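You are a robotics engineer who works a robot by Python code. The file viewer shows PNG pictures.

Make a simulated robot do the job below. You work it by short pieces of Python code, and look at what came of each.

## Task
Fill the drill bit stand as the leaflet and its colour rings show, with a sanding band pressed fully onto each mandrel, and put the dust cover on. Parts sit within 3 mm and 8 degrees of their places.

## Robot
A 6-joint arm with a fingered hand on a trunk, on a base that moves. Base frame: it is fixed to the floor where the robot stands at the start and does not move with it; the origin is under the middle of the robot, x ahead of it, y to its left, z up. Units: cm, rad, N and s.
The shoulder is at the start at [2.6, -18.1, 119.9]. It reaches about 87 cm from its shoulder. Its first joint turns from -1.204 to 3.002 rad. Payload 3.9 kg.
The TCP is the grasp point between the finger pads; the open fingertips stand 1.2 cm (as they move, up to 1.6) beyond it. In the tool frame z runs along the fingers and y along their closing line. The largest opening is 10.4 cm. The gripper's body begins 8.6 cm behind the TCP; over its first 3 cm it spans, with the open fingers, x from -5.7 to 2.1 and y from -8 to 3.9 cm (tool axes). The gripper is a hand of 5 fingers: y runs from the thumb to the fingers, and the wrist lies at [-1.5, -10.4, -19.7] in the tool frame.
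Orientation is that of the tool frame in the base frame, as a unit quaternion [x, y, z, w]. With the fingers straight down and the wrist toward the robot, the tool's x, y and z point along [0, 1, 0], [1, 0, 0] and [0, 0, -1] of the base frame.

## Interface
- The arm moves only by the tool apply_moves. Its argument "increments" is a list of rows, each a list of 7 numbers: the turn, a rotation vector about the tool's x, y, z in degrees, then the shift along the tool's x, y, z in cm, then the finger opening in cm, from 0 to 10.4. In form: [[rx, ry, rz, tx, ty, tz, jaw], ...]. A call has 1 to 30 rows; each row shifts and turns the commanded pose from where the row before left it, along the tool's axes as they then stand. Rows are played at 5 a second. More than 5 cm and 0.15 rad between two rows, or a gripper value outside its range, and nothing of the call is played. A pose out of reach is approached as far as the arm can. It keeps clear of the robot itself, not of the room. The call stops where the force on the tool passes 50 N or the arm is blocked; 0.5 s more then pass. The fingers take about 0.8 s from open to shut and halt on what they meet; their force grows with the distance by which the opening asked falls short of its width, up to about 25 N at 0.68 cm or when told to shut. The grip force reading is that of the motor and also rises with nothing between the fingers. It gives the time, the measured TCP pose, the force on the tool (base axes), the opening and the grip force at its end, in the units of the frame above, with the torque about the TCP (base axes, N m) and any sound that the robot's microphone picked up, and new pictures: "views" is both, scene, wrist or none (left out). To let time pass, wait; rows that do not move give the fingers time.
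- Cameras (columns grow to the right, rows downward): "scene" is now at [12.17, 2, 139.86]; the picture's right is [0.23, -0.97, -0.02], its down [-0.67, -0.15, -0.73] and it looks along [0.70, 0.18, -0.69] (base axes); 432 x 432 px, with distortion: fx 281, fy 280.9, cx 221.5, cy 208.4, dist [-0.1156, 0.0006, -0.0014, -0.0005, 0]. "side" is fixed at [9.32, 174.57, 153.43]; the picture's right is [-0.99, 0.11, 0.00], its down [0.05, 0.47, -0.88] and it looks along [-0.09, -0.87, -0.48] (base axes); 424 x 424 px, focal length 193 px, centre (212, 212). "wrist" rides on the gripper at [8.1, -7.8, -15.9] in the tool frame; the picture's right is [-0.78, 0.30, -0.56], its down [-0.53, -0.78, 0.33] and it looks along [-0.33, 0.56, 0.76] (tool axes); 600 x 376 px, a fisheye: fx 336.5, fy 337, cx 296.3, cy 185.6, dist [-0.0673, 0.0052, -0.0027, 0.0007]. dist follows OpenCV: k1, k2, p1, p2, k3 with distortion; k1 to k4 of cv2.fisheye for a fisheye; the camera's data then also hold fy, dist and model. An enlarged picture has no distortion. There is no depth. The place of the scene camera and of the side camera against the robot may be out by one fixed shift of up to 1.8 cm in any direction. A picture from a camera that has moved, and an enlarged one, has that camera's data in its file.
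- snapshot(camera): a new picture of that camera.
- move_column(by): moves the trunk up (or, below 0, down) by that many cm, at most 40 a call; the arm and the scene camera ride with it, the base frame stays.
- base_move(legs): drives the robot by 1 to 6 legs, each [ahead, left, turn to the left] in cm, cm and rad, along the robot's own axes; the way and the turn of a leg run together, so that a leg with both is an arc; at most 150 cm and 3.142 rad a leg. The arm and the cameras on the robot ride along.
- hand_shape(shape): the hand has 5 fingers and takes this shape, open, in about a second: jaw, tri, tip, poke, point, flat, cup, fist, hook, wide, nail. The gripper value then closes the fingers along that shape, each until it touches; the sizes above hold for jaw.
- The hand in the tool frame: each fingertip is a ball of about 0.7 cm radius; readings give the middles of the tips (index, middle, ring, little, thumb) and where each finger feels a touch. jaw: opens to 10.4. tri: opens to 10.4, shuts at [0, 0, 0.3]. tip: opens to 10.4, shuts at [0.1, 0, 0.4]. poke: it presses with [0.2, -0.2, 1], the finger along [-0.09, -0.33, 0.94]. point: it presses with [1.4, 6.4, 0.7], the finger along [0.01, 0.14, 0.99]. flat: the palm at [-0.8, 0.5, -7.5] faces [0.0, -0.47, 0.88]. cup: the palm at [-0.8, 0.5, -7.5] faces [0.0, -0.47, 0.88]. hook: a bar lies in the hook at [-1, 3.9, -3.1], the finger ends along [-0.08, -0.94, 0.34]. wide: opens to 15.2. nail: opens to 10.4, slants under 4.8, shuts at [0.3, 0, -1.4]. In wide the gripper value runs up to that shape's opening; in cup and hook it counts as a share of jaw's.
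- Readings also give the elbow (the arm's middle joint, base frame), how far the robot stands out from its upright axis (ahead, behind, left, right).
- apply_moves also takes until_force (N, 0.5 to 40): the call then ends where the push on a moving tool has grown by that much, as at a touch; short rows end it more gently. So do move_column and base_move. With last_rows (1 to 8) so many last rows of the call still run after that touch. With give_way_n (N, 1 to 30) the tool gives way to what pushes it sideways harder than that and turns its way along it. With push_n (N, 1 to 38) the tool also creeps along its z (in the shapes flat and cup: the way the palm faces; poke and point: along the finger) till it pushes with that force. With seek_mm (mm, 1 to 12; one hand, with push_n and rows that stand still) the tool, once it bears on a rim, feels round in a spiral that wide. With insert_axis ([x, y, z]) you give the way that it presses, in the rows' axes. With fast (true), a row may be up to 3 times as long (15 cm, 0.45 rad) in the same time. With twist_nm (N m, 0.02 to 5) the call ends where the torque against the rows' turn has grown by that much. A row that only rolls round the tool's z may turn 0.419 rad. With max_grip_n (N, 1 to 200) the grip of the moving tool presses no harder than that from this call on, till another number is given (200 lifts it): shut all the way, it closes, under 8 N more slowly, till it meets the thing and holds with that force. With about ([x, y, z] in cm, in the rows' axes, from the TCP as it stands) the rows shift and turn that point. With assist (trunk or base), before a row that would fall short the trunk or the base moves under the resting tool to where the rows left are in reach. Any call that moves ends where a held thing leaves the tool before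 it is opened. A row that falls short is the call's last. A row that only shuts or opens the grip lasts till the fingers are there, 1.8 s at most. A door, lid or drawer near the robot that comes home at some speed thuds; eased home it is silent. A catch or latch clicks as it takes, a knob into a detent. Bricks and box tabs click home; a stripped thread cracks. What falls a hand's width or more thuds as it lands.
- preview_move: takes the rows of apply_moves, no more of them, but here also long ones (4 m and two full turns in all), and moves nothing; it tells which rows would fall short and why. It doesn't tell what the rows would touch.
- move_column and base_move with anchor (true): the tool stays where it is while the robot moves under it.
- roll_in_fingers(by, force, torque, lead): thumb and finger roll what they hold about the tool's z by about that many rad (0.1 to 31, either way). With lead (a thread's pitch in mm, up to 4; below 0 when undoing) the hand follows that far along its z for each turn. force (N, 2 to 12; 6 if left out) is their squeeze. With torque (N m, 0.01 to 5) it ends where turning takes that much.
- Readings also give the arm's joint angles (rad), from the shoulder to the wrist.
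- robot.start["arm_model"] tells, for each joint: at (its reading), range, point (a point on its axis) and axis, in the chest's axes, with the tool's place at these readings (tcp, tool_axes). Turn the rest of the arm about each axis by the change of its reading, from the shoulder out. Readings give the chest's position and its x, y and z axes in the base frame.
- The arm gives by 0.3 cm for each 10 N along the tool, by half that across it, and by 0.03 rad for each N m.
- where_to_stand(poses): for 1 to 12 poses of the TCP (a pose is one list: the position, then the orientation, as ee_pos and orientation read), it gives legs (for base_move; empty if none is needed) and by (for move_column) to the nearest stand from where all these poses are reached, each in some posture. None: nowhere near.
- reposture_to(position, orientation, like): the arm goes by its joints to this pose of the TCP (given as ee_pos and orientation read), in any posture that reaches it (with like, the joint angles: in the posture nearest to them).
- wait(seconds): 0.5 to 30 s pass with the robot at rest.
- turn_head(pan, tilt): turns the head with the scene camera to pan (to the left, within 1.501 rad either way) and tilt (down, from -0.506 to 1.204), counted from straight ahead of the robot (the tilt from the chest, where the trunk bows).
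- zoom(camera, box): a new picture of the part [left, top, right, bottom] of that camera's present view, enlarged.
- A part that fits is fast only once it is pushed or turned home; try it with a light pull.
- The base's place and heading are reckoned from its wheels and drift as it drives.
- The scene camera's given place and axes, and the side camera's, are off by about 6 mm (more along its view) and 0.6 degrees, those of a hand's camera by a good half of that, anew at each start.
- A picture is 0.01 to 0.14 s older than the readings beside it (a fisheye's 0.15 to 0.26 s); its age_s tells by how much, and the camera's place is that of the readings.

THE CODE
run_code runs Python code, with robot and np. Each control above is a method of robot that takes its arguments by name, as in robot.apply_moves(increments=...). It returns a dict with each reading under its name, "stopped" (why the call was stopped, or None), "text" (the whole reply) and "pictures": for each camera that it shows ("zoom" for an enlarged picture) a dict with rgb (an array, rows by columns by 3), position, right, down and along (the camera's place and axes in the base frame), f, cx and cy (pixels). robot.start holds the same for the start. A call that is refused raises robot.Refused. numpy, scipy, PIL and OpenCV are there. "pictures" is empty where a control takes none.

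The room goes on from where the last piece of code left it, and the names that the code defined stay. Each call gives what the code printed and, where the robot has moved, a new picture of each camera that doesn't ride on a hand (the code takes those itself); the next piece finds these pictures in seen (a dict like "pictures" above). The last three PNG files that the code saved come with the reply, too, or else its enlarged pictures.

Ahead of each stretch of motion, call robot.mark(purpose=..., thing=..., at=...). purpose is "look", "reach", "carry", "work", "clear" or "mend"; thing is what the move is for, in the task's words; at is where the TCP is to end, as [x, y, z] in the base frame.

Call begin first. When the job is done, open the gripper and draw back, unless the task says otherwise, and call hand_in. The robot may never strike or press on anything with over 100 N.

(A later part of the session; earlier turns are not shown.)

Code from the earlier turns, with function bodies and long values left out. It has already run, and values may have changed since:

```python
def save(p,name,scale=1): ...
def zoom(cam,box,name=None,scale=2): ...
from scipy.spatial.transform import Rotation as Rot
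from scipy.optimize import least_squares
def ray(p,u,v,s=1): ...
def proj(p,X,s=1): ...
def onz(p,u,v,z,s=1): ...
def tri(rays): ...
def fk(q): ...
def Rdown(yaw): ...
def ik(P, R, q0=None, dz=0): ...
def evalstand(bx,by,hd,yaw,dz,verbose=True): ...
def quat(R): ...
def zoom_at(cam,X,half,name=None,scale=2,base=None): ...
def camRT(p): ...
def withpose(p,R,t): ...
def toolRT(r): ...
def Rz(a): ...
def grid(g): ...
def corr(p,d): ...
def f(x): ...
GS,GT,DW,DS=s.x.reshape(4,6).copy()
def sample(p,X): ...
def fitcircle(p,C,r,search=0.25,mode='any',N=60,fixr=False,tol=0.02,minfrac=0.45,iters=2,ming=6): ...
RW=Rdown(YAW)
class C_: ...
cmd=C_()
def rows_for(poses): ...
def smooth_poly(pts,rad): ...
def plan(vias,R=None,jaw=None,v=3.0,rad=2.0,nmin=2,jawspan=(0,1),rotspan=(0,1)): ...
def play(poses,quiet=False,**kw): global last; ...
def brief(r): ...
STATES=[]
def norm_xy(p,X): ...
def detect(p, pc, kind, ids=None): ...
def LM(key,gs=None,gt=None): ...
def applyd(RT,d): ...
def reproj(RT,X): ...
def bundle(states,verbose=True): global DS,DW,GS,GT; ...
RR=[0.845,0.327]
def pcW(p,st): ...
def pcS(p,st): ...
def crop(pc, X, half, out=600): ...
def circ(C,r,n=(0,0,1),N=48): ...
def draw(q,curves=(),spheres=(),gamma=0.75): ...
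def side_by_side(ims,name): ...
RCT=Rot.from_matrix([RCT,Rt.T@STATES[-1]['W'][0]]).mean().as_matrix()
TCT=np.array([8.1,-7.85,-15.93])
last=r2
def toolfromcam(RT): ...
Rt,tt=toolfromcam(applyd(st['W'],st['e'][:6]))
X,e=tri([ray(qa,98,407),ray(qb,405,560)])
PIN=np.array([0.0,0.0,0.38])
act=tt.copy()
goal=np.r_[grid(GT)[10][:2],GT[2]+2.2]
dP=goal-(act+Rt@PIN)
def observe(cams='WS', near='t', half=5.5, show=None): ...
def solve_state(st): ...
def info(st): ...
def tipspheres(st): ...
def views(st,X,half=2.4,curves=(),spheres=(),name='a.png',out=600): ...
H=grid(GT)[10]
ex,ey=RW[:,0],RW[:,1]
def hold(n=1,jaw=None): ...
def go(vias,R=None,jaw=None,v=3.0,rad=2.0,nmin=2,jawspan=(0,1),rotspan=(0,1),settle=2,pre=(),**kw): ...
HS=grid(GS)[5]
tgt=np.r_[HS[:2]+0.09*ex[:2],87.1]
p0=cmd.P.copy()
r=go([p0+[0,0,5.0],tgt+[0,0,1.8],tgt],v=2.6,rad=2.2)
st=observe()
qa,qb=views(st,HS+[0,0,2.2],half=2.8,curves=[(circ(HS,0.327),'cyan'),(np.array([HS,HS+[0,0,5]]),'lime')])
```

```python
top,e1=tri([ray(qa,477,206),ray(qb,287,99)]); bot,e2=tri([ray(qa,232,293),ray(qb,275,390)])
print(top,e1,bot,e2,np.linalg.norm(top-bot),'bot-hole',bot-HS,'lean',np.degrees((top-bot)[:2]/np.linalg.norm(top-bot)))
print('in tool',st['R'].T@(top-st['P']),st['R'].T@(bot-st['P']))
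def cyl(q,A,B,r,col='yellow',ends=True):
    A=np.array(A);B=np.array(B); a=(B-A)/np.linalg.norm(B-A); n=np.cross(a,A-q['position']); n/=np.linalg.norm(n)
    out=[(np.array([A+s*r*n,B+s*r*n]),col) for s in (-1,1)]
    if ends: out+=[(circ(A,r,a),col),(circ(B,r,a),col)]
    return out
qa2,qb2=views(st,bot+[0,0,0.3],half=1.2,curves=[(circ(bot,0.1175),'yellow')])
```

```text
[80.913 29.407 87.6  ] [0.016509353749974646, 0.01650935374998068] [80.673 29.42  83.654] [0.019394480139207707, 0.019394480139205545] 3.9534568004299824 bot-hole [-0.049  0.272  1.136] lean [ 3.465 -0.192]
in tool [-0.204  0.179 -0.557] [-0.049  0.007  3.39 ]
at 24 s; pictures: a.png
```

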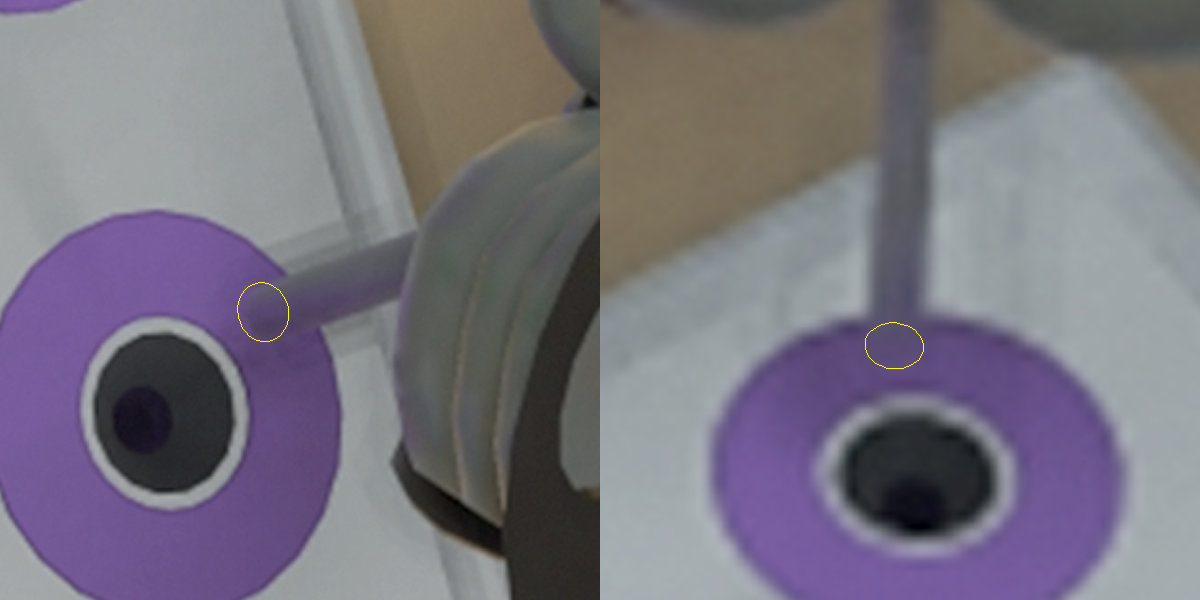

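```python
def aligned(st,bot,top,goal,frac=1.0):
    a=(top-bot)/np.linalg.norm(top-bot); ax=np.cross(a,[0,0,1.]); Rc=Rot.from_rotvec(ax*frac).as_matrix()
    Pn=goal+Rc@(st['P']-bot)
    return Rc@cmd.R, cmd.P+(Pn-st['P'])
bt=st['R'].T@(bot-st['P']); tp=st['R'].T@(top-st['P'])
Rn,Pn=aligned(st,bot,top,HS+[0,0,0.25])
r=go([Pn],R=Rn,nmin=3)
st=observe(); info(st); STATES.append(st)
bot=st['P']+st['R']@bt; top=st['P']+st['R']@tp
print('pred bot-hole',bot-HS,'lean',np.degrees((top-bot)[:2]/4))
qa,qb=views(st,HS+[0,0,1.9],half=2.2,curves=[(circ(bot,0.1175),'yellow'),(circ(top,0.2),'yellow')])
```

```text
t 25.4 P [80.43 29.07 86.25] d [-0.08  0.12  0.04] dR [ 0.03  0.28 -0.16] F [-0.9, -0.1, -0.5] open 0.26 grip 7.8 tips [0.21, 0.71, 0.42] [0.16, -0.83, 0.34] stop None ['mean force: [0.0, 0.29, -0.02]', 'touch: [[-0.06, 0.37, 0.45], -, -, -, [0.03, -0.21, 0.37]]', "joints allow a turn about the tool's z of: [2.793, -0.524]"]
nW 11 nS 24 rms 0.47 e [-0.002 -0.002 -0.001 -0.113  0.125 -0.049  0.     0.     0.     0.008  0.008 -0.019] tool [80.459 29.037 86.176] -cmd [-0.047  0.084 -0.03 ] dR [ 0.12  0.32 -0.14]
pred bot-hole [-0.039 -0.147  0.276] lean [0.209 0.062]
at 25 s; pictures: scene, side, a.png
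```

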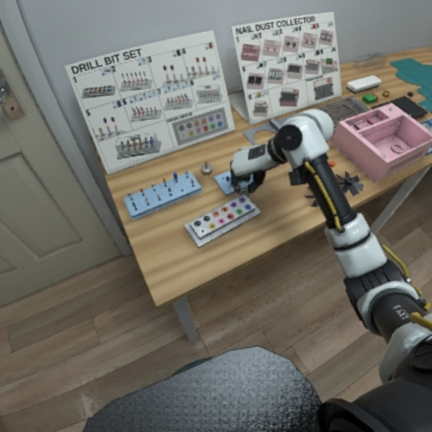

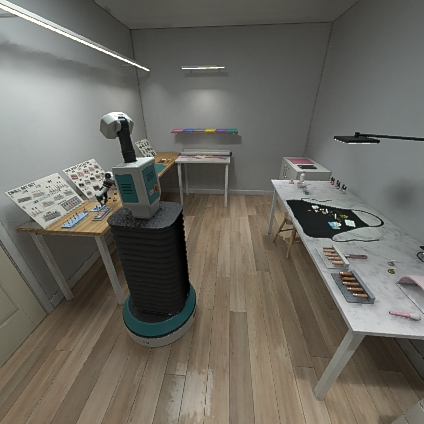

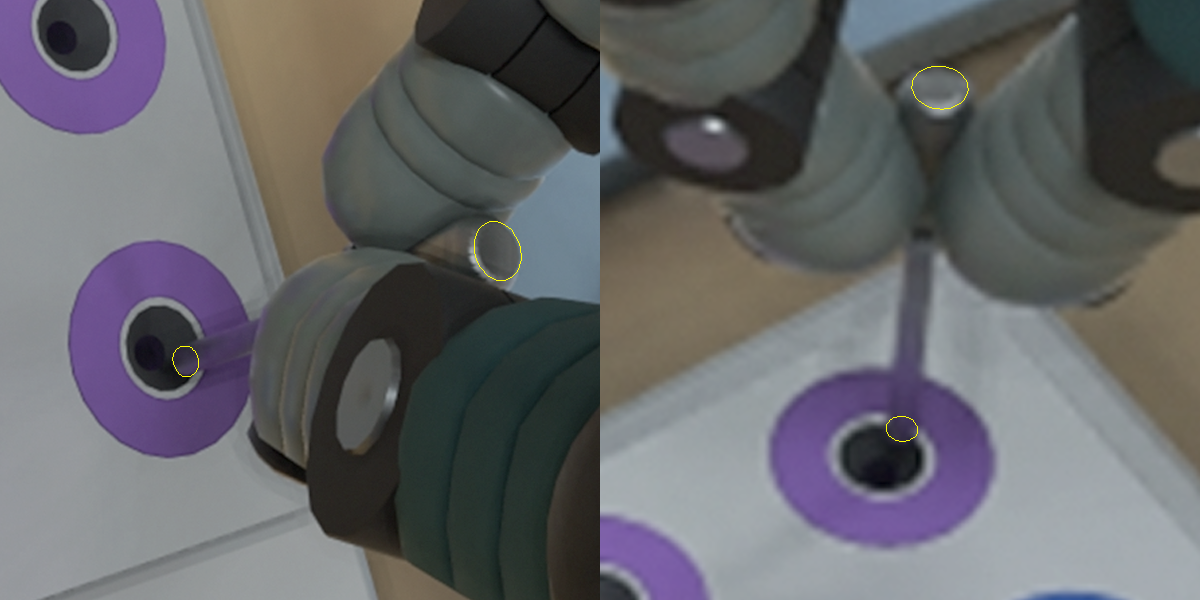

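```python
last=robot.wait(seconds=0.5); brief(last)
st=observe(); info(st)
bot=st['P']+st['R']@bt; top=st['P']+st['R']@tp
print('pred bot-hole',bot-HS,'lean',np.degrees((top-bot)[:2]/4))
```

```text
t 25.9 P [80.41 29.07 86.25] d [-0.1   0.12  0.04] dR [ 0.07  0.38 -0.05] F [0.8, -0.2, 0.5] open 0.14 grip 7.3 tips [0.17, 0.77, 0.35] [0.3, -0.8, 0.26] stop None ['mean force: [-0.09, 0.13, 0.45]', 'touch: [[0.04, 0.25, 0.4], -, -, -, [-0.01, -0.21, 0.46]]']
nW 12 nS 24 rms 0.48 e [-0.002 -0.001 -0.001 -0.116  0.124 -0.024  0.     0.     0.    -0.001  0.007 -0.007] tool [80.457 29.055 86.169] -cmd [-0.049  0.102 -0.037] dR [ 0.14  0.31 -0.15]
pred bot-hole [-0.041 -0.128  0.269] lean [0.198 0.043]
at 26 s; pictures: scene, side, 105_zoom.png, 106_zoom.png, 107_zoom.png
```

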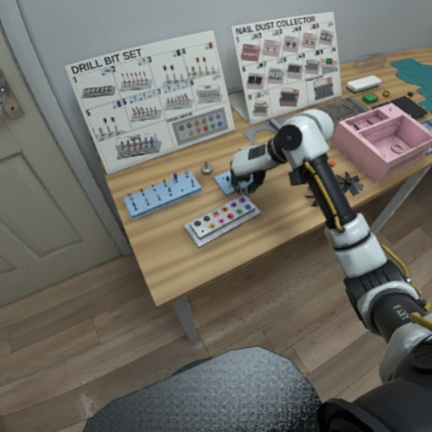

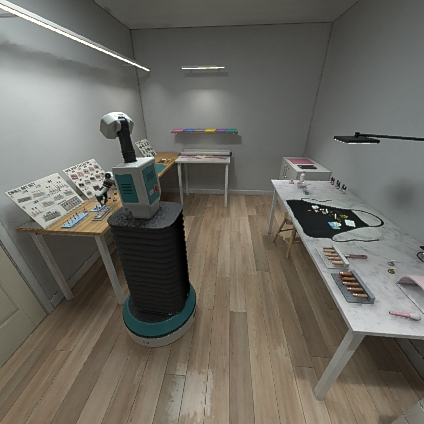

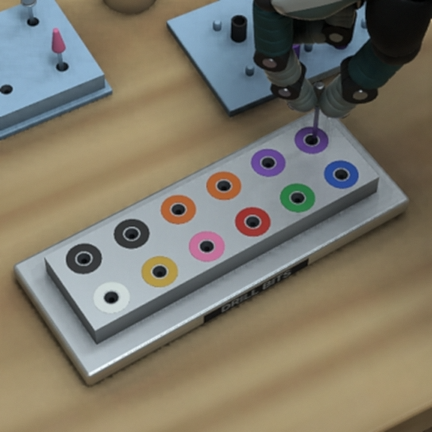

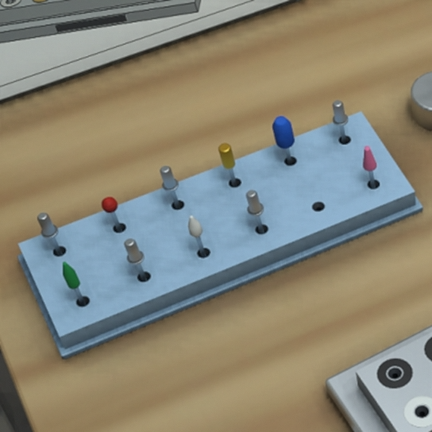

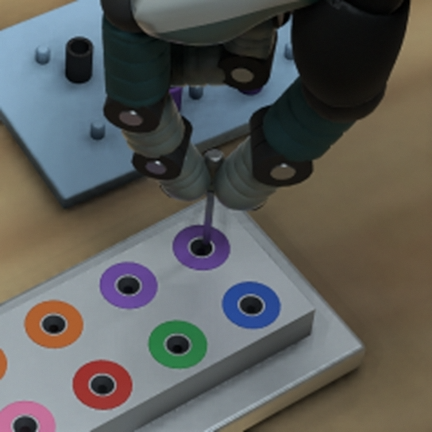

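```python
robot.mark(purpose='carry',thing='first mandrel',at=(cmd.P+[0.04,0.12,-1.6]).tolist())
p=cmd.P+[0.04,0.12,0]
ps=[(cmd.R,p+[0,0,-0.2*k],0.0) for k in range(1,12)]
r=play(ps,until_force=3.5)
st=observe(); info(st)
bot=st['P']+st['R']@bt; top=st['P']+st['R']@tp
print('pred bot-hole',bot-HS,'lean',np.degrees((top-bot)[:2]/4))
qa,qb=views(st,HS+[0,0,1.5],half=2.2,curves=[(circ(bot,0.1175),'yellow'),(circ(top,0.2),'yellow')])
```

```text
t 28.4 P [80.5  29.24 84.71] d [0. 0. 0.] dR [ 0.07  0.38 -0.05] F [0.3, -0.4, 0.5] open 0.33 grip 7.6 tips [0.17, 0.77, 0.35] [0.1, -0.7, 0.18] stop stopped in row 10: the force on the tool changed by as much as was asked; the commanded pose now lies on the row's line, as far along as the tool got ['touch: [[-0.03, 0.3, 0.48], -, -, -, [-0.01, -0.13, 0.39]]', "joints allow a turn about the tool's z of: [2.793, -0.698]", "stopped in row 10: the force on the tool changed by as much as was asked; the commanded pose now lies on the row's line, as far along as the tool got"]
nW 15 nS 24 rms 0.40 e [ 0.     0.001 -0.001 -0.012  0.137  0.044  0.    -0.     0.     0.002  0.001 -0.008] tool [80.601 29.157 84.629] -cmd [ 0.101 -0.083 -0.081] dR [ 0.17  0.21 -0.11]
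pred bot-hole [ 0.11  -0.024 -1.271] lean [0.099 0.013]
at 28 s; pictures: scene, side, a.png
```

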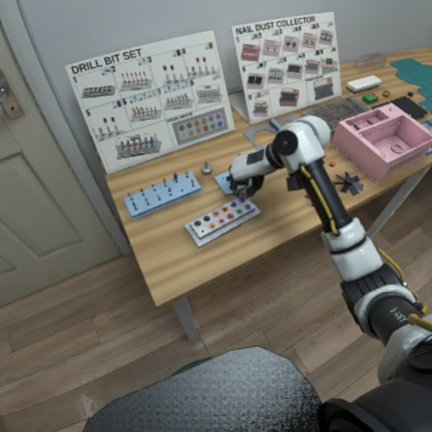

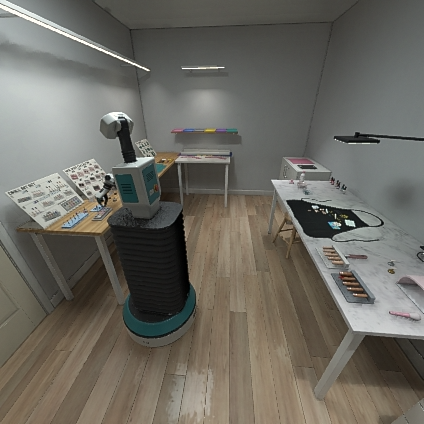

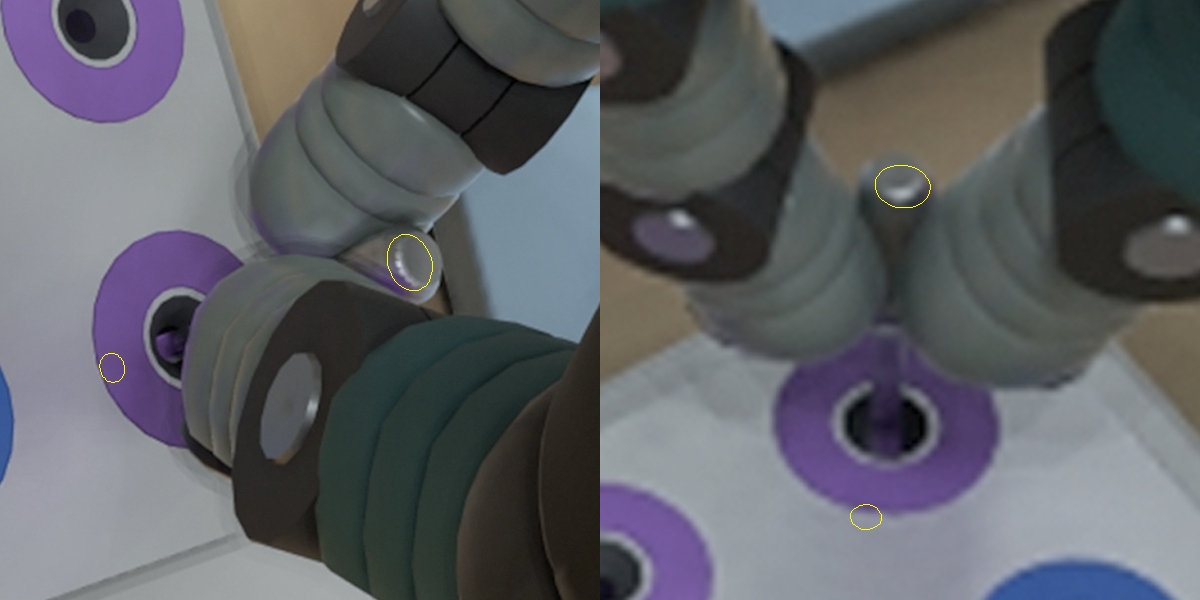

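```python
STATES.append(st); bundle(STATES[:2]+STATES[3:],verbose=True); STATES=STATES[:2]+STATES[3:]
for s_ in STATES[2:]: solve_state(s_)
PIN=np.array([-0.06,0.13,0.38])
OFFT=np.array([0.0,0.0,0.0])
def release_and_reach(name_done,name,goal,jaw_rel=1.9,jaw=2.0,R=None,zt=88.2,v=3.6,off=None):
    # goal: place of the pinch point
    R=RW if R is None else R
    off=np.zeros(3) if off is None else off
    p0=cmd.P.copy(); tgt=np.array(goal)-R@PIN-off
    robot.mark(purpose='clear',thing=name_done,at=[p0[0],p0[1],zt])
    r=play([(cmd.R,p0,jaw_rel)],quiet=True)
    robot.mark(purpose='reach',thing=name,at=tgt.tolist())
    return go([np.r_[p0[:2],zt+0.6],np.r_[tgt[:2],zt+0.6],tgt],R=R,jaw=jaw_rel,v=v,rad=2.2,rotspan=(0.12,0.8))
# my note of the commanded pose, brought in line with the measured one
cmd.P=STATES[-1]['P'].copy()+[0,-0.05,0]
H=grid(GT)[5]
r=release_and_reach('first mandrel','second mandrel',H+[0,0,2.1])
st=observe(); info(st); STATES.append(st)
pin=st['P']+st['R']@PIN; print('pin-hole',pin-H)
qa,qb=views(st,H+[0,0,1.8],curves=[(circ(H+[0,0,2.92],0.2),'lime'),(circ(H+[0,0,1.6],0.42),'lime'),(circ(H,0.327),'cyan')])
```

```text
[[80.1504 35.885  82.5869 -0.1219  2.5986  2.4992]
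 [96.2467 43.0356 81.5749 -0.1886  3.2013  3.6002]
 [-0.0003 -0.0012  0.0043 -0.1731 -0.1382 -0.084 ]
 [-0.0024  0.0069  0.0264 -0.4731 -1.515   0.663 ]] rms 0.35
[[-0.001  0.     0.002 -0.026  0.055  0.005  0.    -0.     0.    -0.006 -0.001  0.003]
 [-0.001 -0.001 -0.001 -0.083  0.039 -0.037  0.     0.     0.     0.004  0.001 -0.007]
 [-0.     0.001 -0.001  0.032  0.027  0.052  0.    -0.     0.    -0.001 -0.006  0.004]]
t 32.5 P [96.37 34.9  84.12] d [-0.01  0.11  0.07] dR [-0.15 -0.06 -0.16] F [0.0, -0.2, -0.6] open 1.72 grip 0.0 tips [-0.05, 1.6, 0.37] [-0.03, -1.68, 0.32] stop None ['mean force: [0.35, -0.15, 0.02]', "joints allow a turn about the tool's z of: [2.618, -0.524]"]
nW 15 nS 19 rms 0.40 e [ 0.001 -0.    -0.     0.067  0.171 -0.01  -0.    -0.     0.    -0.002  0.004  0.009] tool [96.462 34.89  84.05 ] -cmd [ 0.084  0.095 -0.005] dR [-0.07 -0.05 -0.05]
pin-hole [0.084 0.095 2.095]
at 33 s; pictures: scene, side, a.png
```

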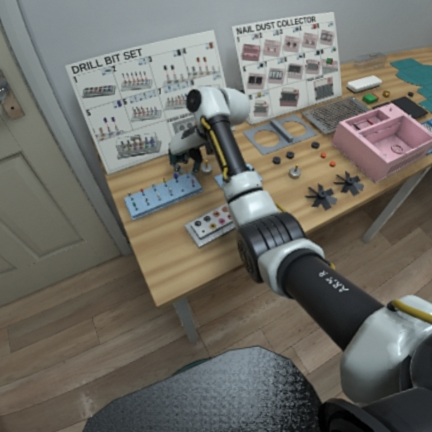

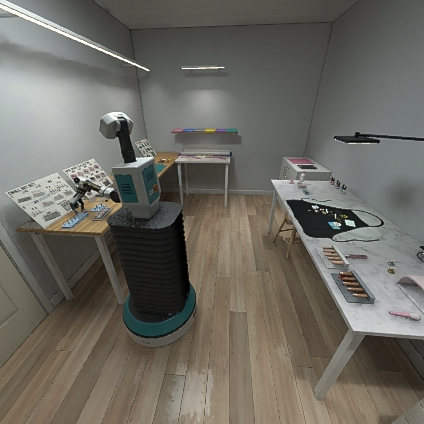

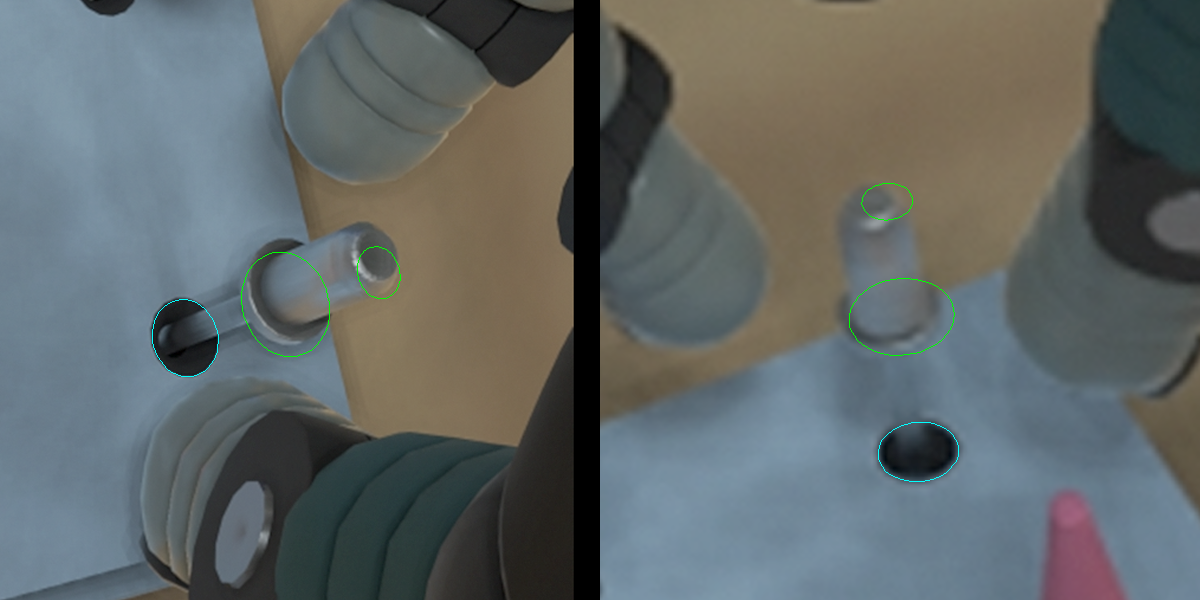

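```python
DWold=np.array([0.0012,-0.0009,0.0023,-0.0421,-0.0905,0.0221])
Ro,to=applyd((RCT,TCT),DWold); Rn_,tn=applyd((RCT,TCT),DW)
conv=lambda p: tn+Rn_@(Ro.T@(np.array(p)-to))
print(conv([-0.06,0.13,0.38]),conv(bt),conv(tp))
PIN=conv([-0.06,0.13,0.38]); BT0=conv(bt); TP0=conv(tp)
top,e=tri([ray(qa,377,262),ray(qb,277,200)]); fl,e2=tri([ray(qa,286,290),ray(qb,289,311)])
print('top-H',top-H,e,'fl-H',fl-H,e2)
pin=st['P']+st['R']@PIN; print('pin-H',pin-H)
print('in tool axes: head-pin',RW.T@((top+fl)/2-pin),'hole-pin',RW.T@(H-pin))
sc=robot.snapshot(camera='scene')['pictures']['scene']
sp=[(st['P']+st['R']@(PIN+[-0.14,1.6,0]),0.7,'red'),(st['P']+st['R']@(PIN+[-0.14,-1.68,-0.05]),0.8,'red')]
qa,qb=views(st,H+[0,0,1.8],spheres=sp)
```

```text
[0.1   0.04  0.369] [ 0.114 -0.084  3.379] [-0.045  0.09  -0.568]
top-H [-0.012  0.091  2.993] [0.017842875414208186, 0.01784287541420994] fl-H [-0.039  0.121  1.764] [0.02158360187915128, 0.021583601879144643]
pin-H [-0.09   0.154  2.105]
in tool axes: head-pin [-0.079  0.016 -0.273] hole-pin [-0.174 -0.036  2.105]
at 33 s; pictures: a.png
```

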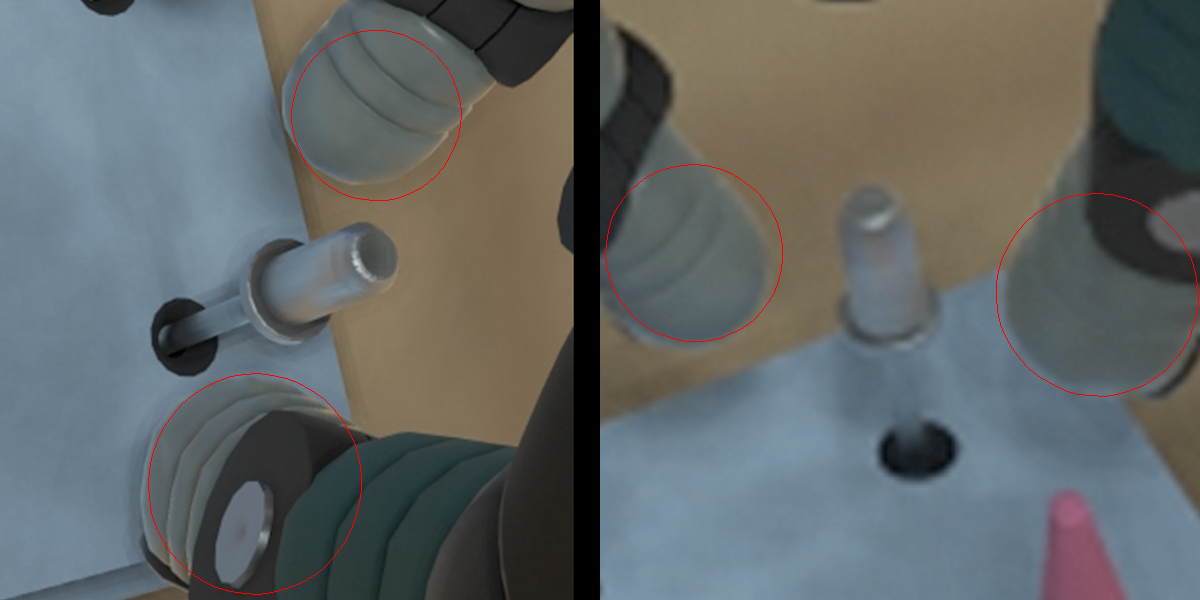

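```python
def offs(st): return st['P']-st['cmd']
def pinch(name,shift,force=7.5):
    tgt=cmd.P+shift
    robot.mark(purpose='reach',thing=name,at=tgt.tolist())
    ps=([(cmd.R,tgt,cmd.jaw)] if np.linalg.norm(shift)>0.04 else [])+[(cmd.R,tgt,0.0)]*2
    return play(ps,max_grip_n=force)
def carry(name,bt,goal,off,lift=5.2,zend=None,R=None,v=3.0,rad=2.0,final=None):
    R=cmd.R if R is None else R
    tgt=np.array(goal)-R@bt-off; p0=cmd.P.copy()
    robot.mark(purpose='carry',thing=name,at=(tgt+[0,0,-1.9] if final is None else np.array(final)).tolist())
    z=p0[2]+lift
    return go([np.r_[p0[:2],z+0.6],np.r_[tgt[:2],max(z-0.2,tgt[2]+1.5) if zend is None else zend],tgt],R=R,v=v,rad=rad,rotspan=(0.2,0.85))
def hover_view(st,HS,bt,tp,half=2.5):
    bot=st['P']+st['R']@bt; top=st['P']+st['R']@tp
    print('pred bot-hole',bot-HS)
    return views(st,(bot+top)/2+[0,0,-0.3],half=half,curves=[(circ(bot,0.03),'yellow'),(circ(top,0.03),'yellow')])
off=offs(st)
r=pinch('second mandrel',-0.1*ex)
assert r['opening']>0.1
bt=np.array([0.1,0.02,3.52]); tp=np.array([0.1,0.04,-0.45]); HS=grid(GS)[4]
r=carry('second mandrel',bt,HS+[0,0,0.7],off+[-0.05,0.1,-0.03])
st=observe(); info(st); STATES.append(st)
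qa,qb=hover_view(st,HS,bt,tp)
```

```text
t 34.4 P [96.33 34.76 83.99] d [-0.11  0.04 -0.06] dR [-0.15 -0.06 -0.16] F [-0.5, -0.3, -0.6] open 0.01 grip 7.4 tips [0.21, 0.05, 0.32] [-0.14, -0.61, 0.19] stop None ['mean force: [-0.24, 0.35, -0.26]', "joints allow a turn about the tool's z of: [2.618, -0.524]"]
Traceback (most recent call last):
  File "code33", line 20, in <module>
    assert r['opening']>0.1
           ^^^^^^^^^^^^^^^^
AssertionError
at 34 s; pictures: scene, side
```

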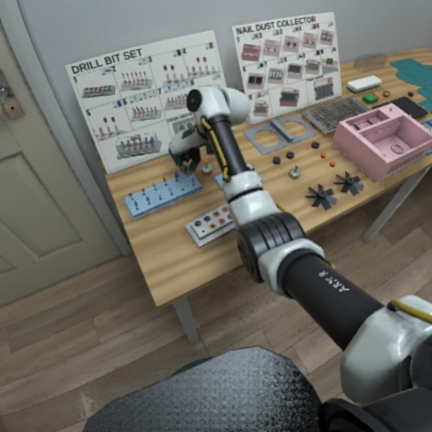

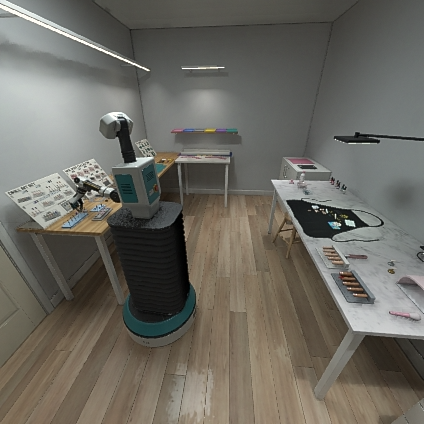

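```python
print(last['text'])
st=observe(); info(st)
pin=st['P']+st['R']@PIN; print('pin-H',pin-H)
qa,qb=views(st,H+[0,0,1.8],curves=[(circ(H+[0,0,2.92],0.2),'lime'),(circ(H,0.327),'cyan')])
zoom('scene',[118,140,238,260],'b.png');
```

```text
clock: 34.4
ee_pos: [96.33, 34.76, 83.99]
orientation: [0.408, 0.913, -0.001, 0.001]
ft_force: [-0.5, -0.3, -0.6]
mean force: [-0.24, 0.35, -0.26]
ft_torque: [0.01, 0.02, 0.04]
opening: 0.01
finger_force: 7.4
shape: tip
fingertips: [[0.21, 0.05, 0.32], [-0.89, -0.41, -5.57], [-2.57, -0.75, -6.35], [-3.64, -0.72, -6.88], [-0.14, -0.61, 0.19]]
joint angles: [0.843, 0.079, 0.0, 1.157, 0.6, -1.571, -0.934]
elbow: [61.99, 41.66, 98.93]
joints allow a turn about the tool's z of: [2.618, -0.524]
trunk travel left (down, up): [-30.8, 15.0]
robot x, y, heading: [40.64, 68.89, -0.27]
stands out: [69.3, 31.7, 28.4, 32.2]
chest position: [39.51, 69.06, 120.32]
chest axes: [[0.9618, -0.2667, -0.0624], [0.2674, 0.9636, 0.0022], [0.0595, -0.0188, 0.9981]]
head pan, tilt: [-0.401, 0.881]
nW 8 nS 14 rms 4.84 e [ 0.004 -0.    -0.005 -0.088  0.035 -0.068 -0.001 -0.    -0.006  0.011 -0.059 -0.129] tool [96.463 34.915 84.122] -cmd [0.019 0.195 0.067] dR [-0.08 -0.15  0.32]
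pin-H [-0.088  0.179  2.177]
at 34 s; pictures: a.png, b.png
```

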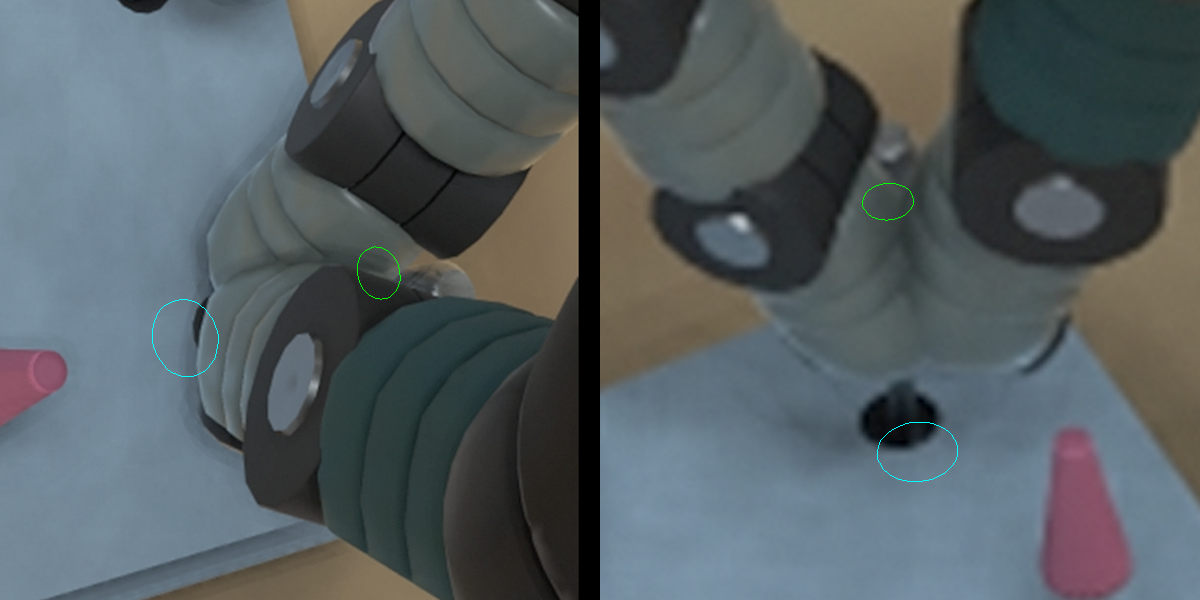

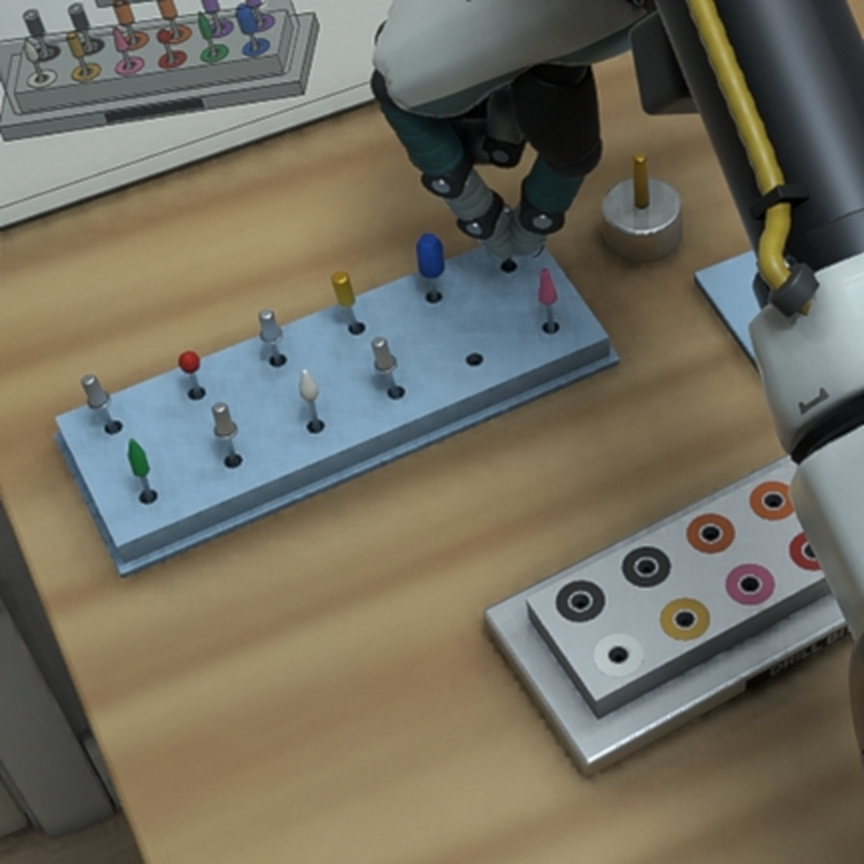

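```python
stC=st
robot.mark(purpose='mend',thing='second mandrel',at=cmd.P.tolist())
r=play([(cmd.R,cmd.P.copy(),1.9)]*3)
def refit(kind,st,pics=None,search=None):
    # new x, y, yaw of a grid from the head camera, whose pose is held by the other grid
    global GS,GT
    g=(GS if kind=='s' else GT).copy(); other='t' if kind=='s' else 's'
    s=robot.snapshot(camera='scene')['pictures']['scene']; sc=corr(s,DS)
    go_=GT if kind=='s' else GS
    u,v=proj(sc,go_[:3])[0]; p=withpose(zoom('scene',[u-42,v-42,u+42,v+42]),*camRT(s))
    t={'S':camRT(s),'oS':detect(p,corr(p,DS),other),'oW':{},'W':st['W']}; solve_state(t)
    u,v=proj(sc,g[:3])[0]; p=pcS(withpose(zoom('scene',[u-42,v-42,u+42,v+42]),*camRT(s)),t)
    for it in range(4):
        G=grid(g); ob={}
        for i,C in enumerate(G):
            o=fitcircle(p,C,RR[0],search=0.3,minfrac=0.55) if kind=='s' else fitcircle(p,C,RR[1],search=0.28,mode='dark',minfrac=0.55)
            if o: ob[i]=o[0]
        idx=list(ob); X=np.array(list(ob.values()))
        def f(x):
            h=g.copy(); h[[0,1,3]]=x; return (grid(h)[idx]-X)[:,:2].ravel()/0.02
        sol=least_squares(f,g[[0,1,3]],loss='soft_l1'); g[[0,1,3]]=sol.x
    print('refit',kind,'n',len(idx),'other',len(t['oS']),'rms',np.sqrt(np.mean(sol.fun**2))*0.02,'change',g-(GS if kind=='s' else GT))
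    if kind=='s': GS=g
    else: GT=g
refit('t',st)
st=observe(); info(st)
H=grid(GT)[5]
pin=st['P']+st['R']@PIN; print('pin-H',pin-H)
qa,qb=views(st,H+[0,0,1.8],curves=[(circ(H+[0,0,2.97],0.2),'lime'),(circ(H,0.327),'cyan')])
```

```text
t 35.8 P [96.34 34.78 84.  ] d [-0.1   0.06 -0.05] dR [-0.15 -0.06 -0.16] F [0.6, -0.3, -0.6] open 1.8 grip 0.2 tips [-0.03, 1.49, 0.42] [0.08, -1.74, 0.31] stop None ['mean force: [0.18, -0.08, 0.01]', "joints allow a turn about the tool's z of: [2.618, -0.524]"]
refit t n 12 other 7 rms 0.0056339387742077515 change [ 0.179 -0.202  0.     0.02   0.     0.   ]
nW 16 nS 19 rms 0.45 e [-0.     0.     0.001 -0.091  0.079 -0.03  -0.    -0.    -0.     0.007 -0.007  0.   ] tool [96.457 34.842 84.068] -cmd [0.012 0.122 0.014] dR [-0.04 -0.06 -0.04]
pin-H [-0.438  0.302  2.124]
at 36 s; pictures: scene, side, a.png
```

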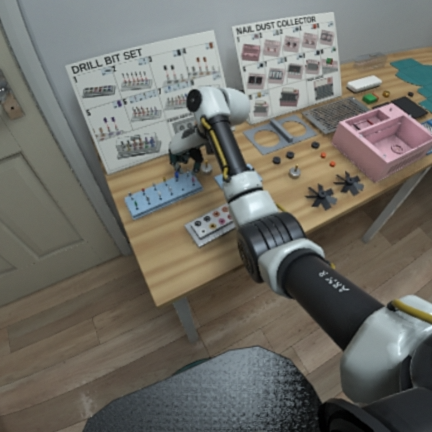

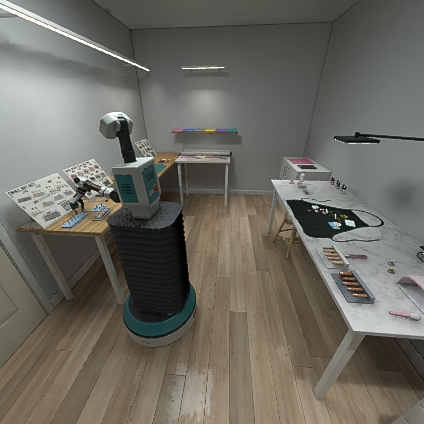

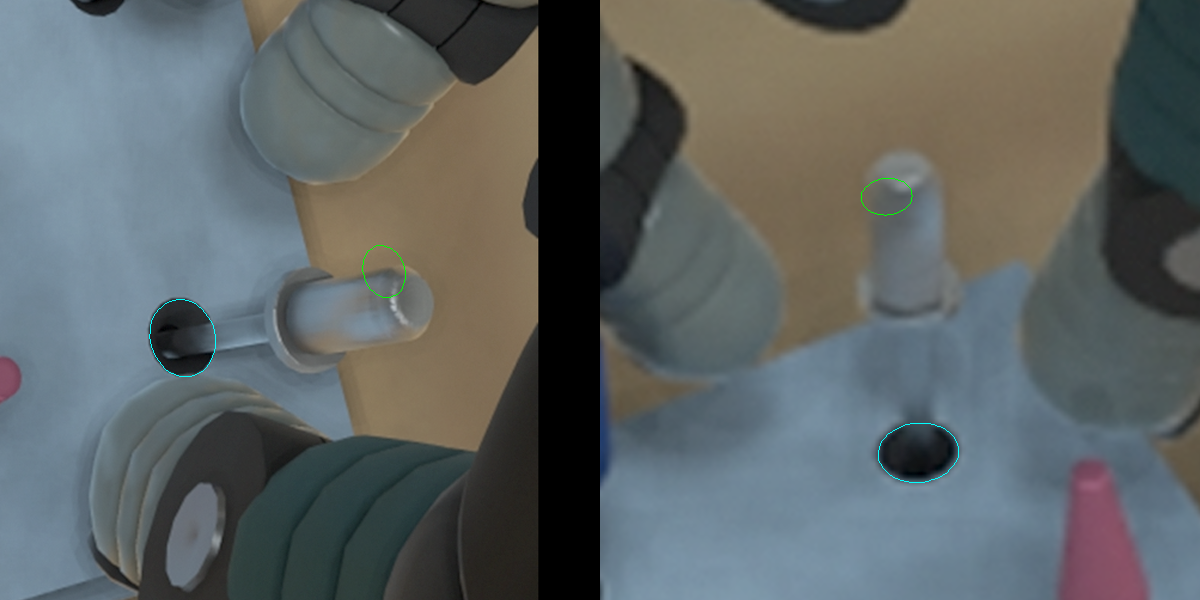

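```python
def T(a,b): 
    X,e=tri([ray(qa,*a),ray(qb,*b)]); return X,round(e[0],3)
def intool(st,X): return st['R'].T@(X-st['P'])
top,e=T((414,300),(303,168)); fl,e2=T((312,320),(310,290))
print('top-H',top-H,e,'fl-H',fl-H,e2)
print('tool: top',intool(st,top),'fl',intool(st,fl),'hole',intool(st,H))
for nm,a,b in (('index',(322,103),(97,292)),('thumb',(195,480),(520,335))):
    X,e=T(a,b); print(nm,intool(st,X),e)
# the shut fingers of a moment ago
stC['oW']={k:v for k,v in stC['oW'].items() if k[0]=='s'}; stC['e']=st['e'].copy()
a=crop(pcW(withpose(stC['pics']['W'],*st['W']),st),st['P']+st['R']@PIN,1.8); b=crop(pcS(withpose(stC['pics']['S'],*st['S']),st),st['P']+st['R']@PIN,1.8)
sp=[(st['P']+st['R']@np.array(v),rr,'red') for v,rr in (([0.21,0.05,0.32],0.7),([0.1,-0.61,0.19],0.8))]
side_by_side([draw(a,spheres=sp),draw(b,spheres=sp)],'a.png')
```

```text
top-H [ 0.177 -0.287  2.96 ] 0.009 fl-H [ 0.142 -0.193  1.663] 0.008
tool: top [-0.75   0.105 -0.466] fl [-0.655  0.141  0.832] hole [-0.415  0.164  2.494]
index [0.125 1.632 0.323] 0.042
thumb [ 0.28  -1.81   0.042] 0.003
at 36 s; pictures: a.png
```

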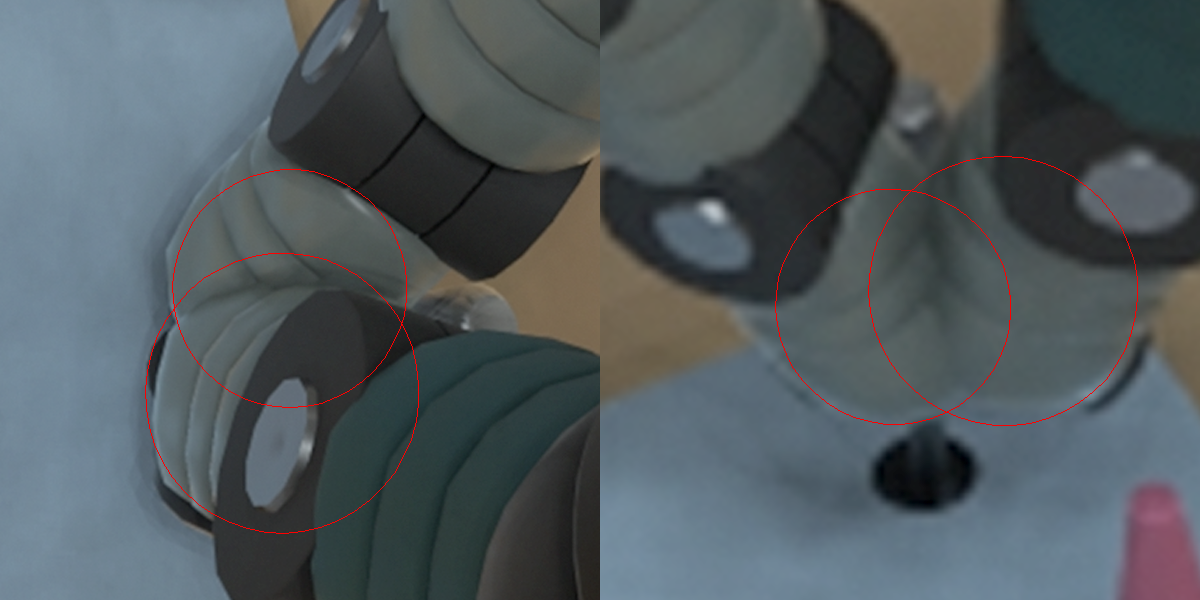

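```python
PIN=np.array([0.27,0.04,0.37])
head=fl+(top-fl)*(H[2]+2.1-fl[2])/(top[2]-fl[2])
d=st['R'].T@(head-(st['P']+st['R']@PIN)); print(d)
tgt=cmd.P+d[0]*ex+0.1*ey
robot.mark(purpose='mend',thing='second mandrel',at=tgt.tolist())
r=go([tgt],nmin=3)
st=observe(); info(st)
print('head in tool - PIN',intool(st,head)-PIN)
qa,qb=views(st,H+[0,0,1.8],curves=[(circ(top,0.2),'lime')],out=450)
```

```text
[-0.957  0.089  0.024]
t 37.1 P [97.15 34.   84.18] d [-0.01 -0.08  0.13] dR [-0.15 -0.06 -0.16] F [-0.4, 0.3, 0.9] open 1.8 grip 0.0 tips [-0.03, 1.49, 0.42] [0.08, -1.74, 0.31] stop None ['mean force: [0.08, -0.13, 0.13]', "joints allow a turn about the tool's z of: [2.618, -0.349]"]
nW 15 nS 20 rms 0.45 e [ 0.001  0.001  0.     0.031  0.166  0.054 -0.    -0.    -0.     0.001 -0.003 -0.008] tool [97.184 34.11  84.123] -cmd [0.024 0.035 0.068] dR [-0.07 -0.11 -0.03]
head in tool - PIN [0.073 0.038 0.078]
at 37 s; pictures: scene, side, a.png
```

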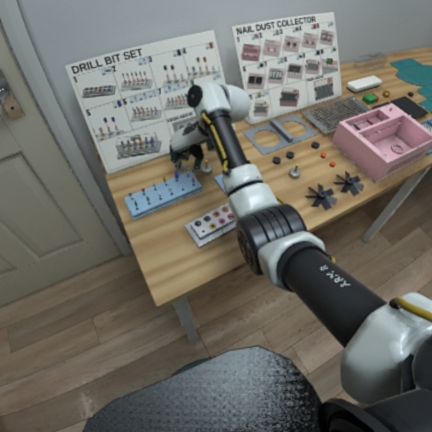

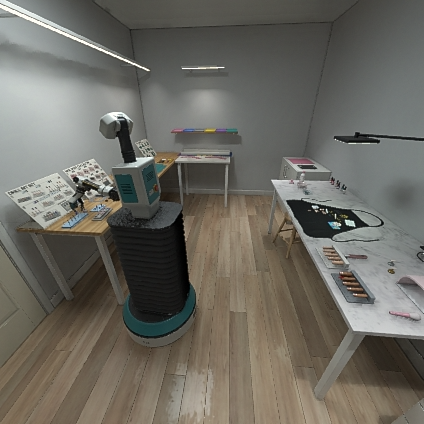

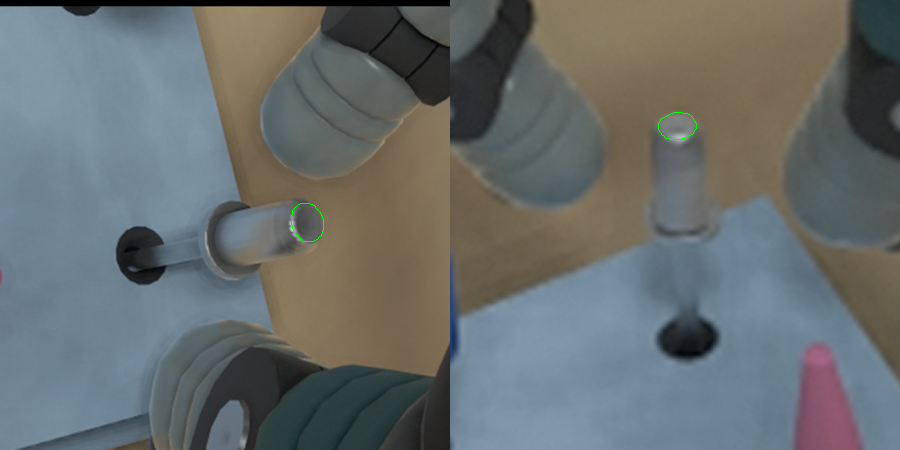

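```python
robot.mark(purpose='reach',thing='second mandrel',at=cmd.P.tolist())
r=play([(cmd.R,cmd.P.copy(),j) for j in (1.3,0.8,0.4,0.4)])
st=observe(); info(st)
qa,qb=views(st,H+[0,0,1.8],curves=[(circ(top,0.2),'lime')],out=500)
```

```text
t 39.8 P [97.15 33.99 84.17] d [0. 0. 0.] dR [-0.15 -0.06 -0.16] F [0.3, 0.2, -0.5] open 0.38 grip 5.1 tips [0.12, 0.72, 0.27] [0.03, -0.5, 0.18] stop stopped in row 4: the held thing left the tool; the commanded pose is now the measured one ['mean force: [0.02, 0.04, 0.07]', "joints allow a turn about the tool's z of: [2.618, -0.349]", 'stopped in row 4: the held thing left the tool; the commanded pose is now the measured one']
nW 4 nS 20 rms 1.66 e [-0.     0.003 -0.001  0.085  0.187  0.006  0.002 -0.001  0.     0.036  0.134 -0.1  ] tool [97.188 34.026 84.182] -cmd [0.038 0.036 0.012] dR [-0.18 -0.14 -0.07]
at 40 s; pictures: scene, side, a.png
```

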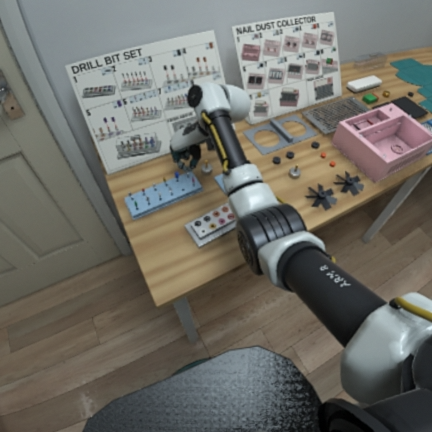

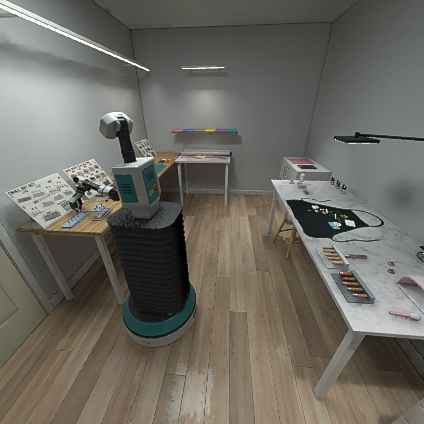

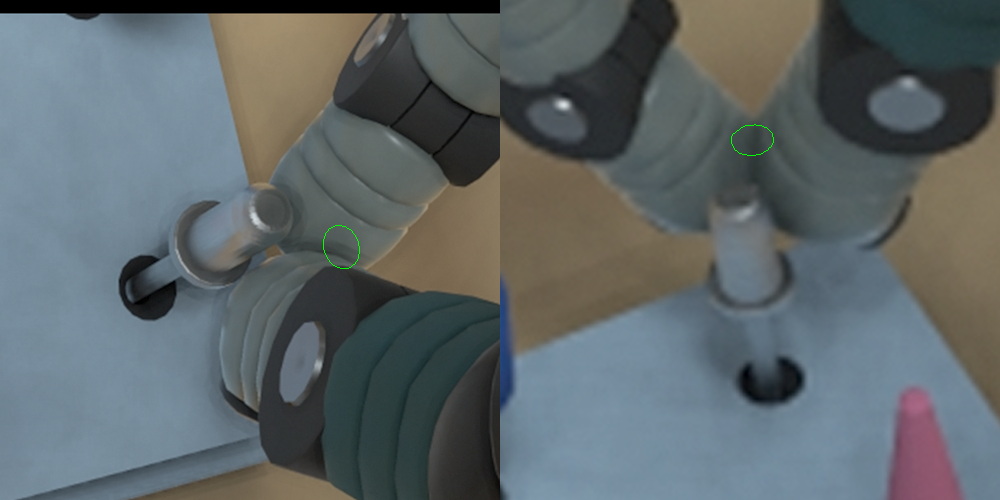

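```python
robot.mark(purpose='mend',thing='second mandrel',at=cmd.P.tolist())
stG3=st
last=robot.wait(seconds=0.5); brief(last)
pics={}
def tippics(st0):
    a=pcW(withpose(zoom('wrist',[250,215,320,285]),*st0['W']),st0)
    sc=pcS(withpose(robot.snapshot(camera='scene')['pictures']['scene'],*st0['S']),st0); u,v=proj(sc,st0['P']+[0,0,-0.5])[0]
    b=pcS(withpose(zoom('scene',[u-18,v-18,u+18,v+18]),*st0['S']),st0); return a,b
stRef=[s for s in [globals().get('stRef')] if s]
pics[0.4]=tippics(st)
for j in (0.75,1.1):
    r=play([(cmd.R,cmd.P.copy(),j)]*3); pics[j]=tippics(st)
r=play([(cmd.R,cmd.P.copy(),1.9)]*3)
X=st['P']+st['R']@PIN
side_by_side([draw(crop(pics[j][0],X,1.7,400)) for j in pics],'a.png')
side_by_side([draw(crop(pics[j][1],X,1.7,400)) for j in pics],'b.png')
```

```text
t 40.3 P [97.15 33.99 84.17] d [0. 0. 0.] dR [-0.15 -0.06 -0.16] F [0.0, 0.5, -0.1] open 0.43 grip 0.1 tips [0.06, 0.93, 0.39] [-0.03, -1.02, 0.32] stop None ['mean force: [-0.1, 0.16, 0.31]']
t 41.0 P [97.15 33.99 84.17] d [0. 0. 0.] dR [-0.15 -0.06 -0.16] F [0.2, -0.2, -0.3] open 0.75 grip 0.0 tips [0.07, 1.0, 0.42] [0.07, -1.19, 0.31] stop None ['mean force: [-0.13, -0.28, -0.13]', "joints allow a turn about the tool's z of: [2.618, -0.349]"]
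t 41.9 P [97.15 33.99 84.17] d [0. 0. 0.] dR [-0.15 -0.06 -0.16] F [0.8, -0.7, 0.5] open 1.16 grip 0.1 tips [0.06, 1.19, 0.45] [-0.05, -1.39, 0.36] stop None ['mean force: [0.14, -0.26, 0.2]', "joints allow a turn about the tool's z of: [2.618, -0.349]"]
t 42.9 P [97.15 33.99 84.17] d [0. 0. 0.] dR [-0.15 -0.06 -0.16] F [-0.1, -0.1, -0.8] open 1.98 grip 0.2 tips [0.02, 1.68, 0.45] [0.0, -1.69, 0.3] stop None ['mean force: [0.02, -0.08, -0.09]', "joints allow a turn about the tool's z of: [2.618, -0.349]"]
at 43 s; pictures: scene, side, a.png, b.png
```

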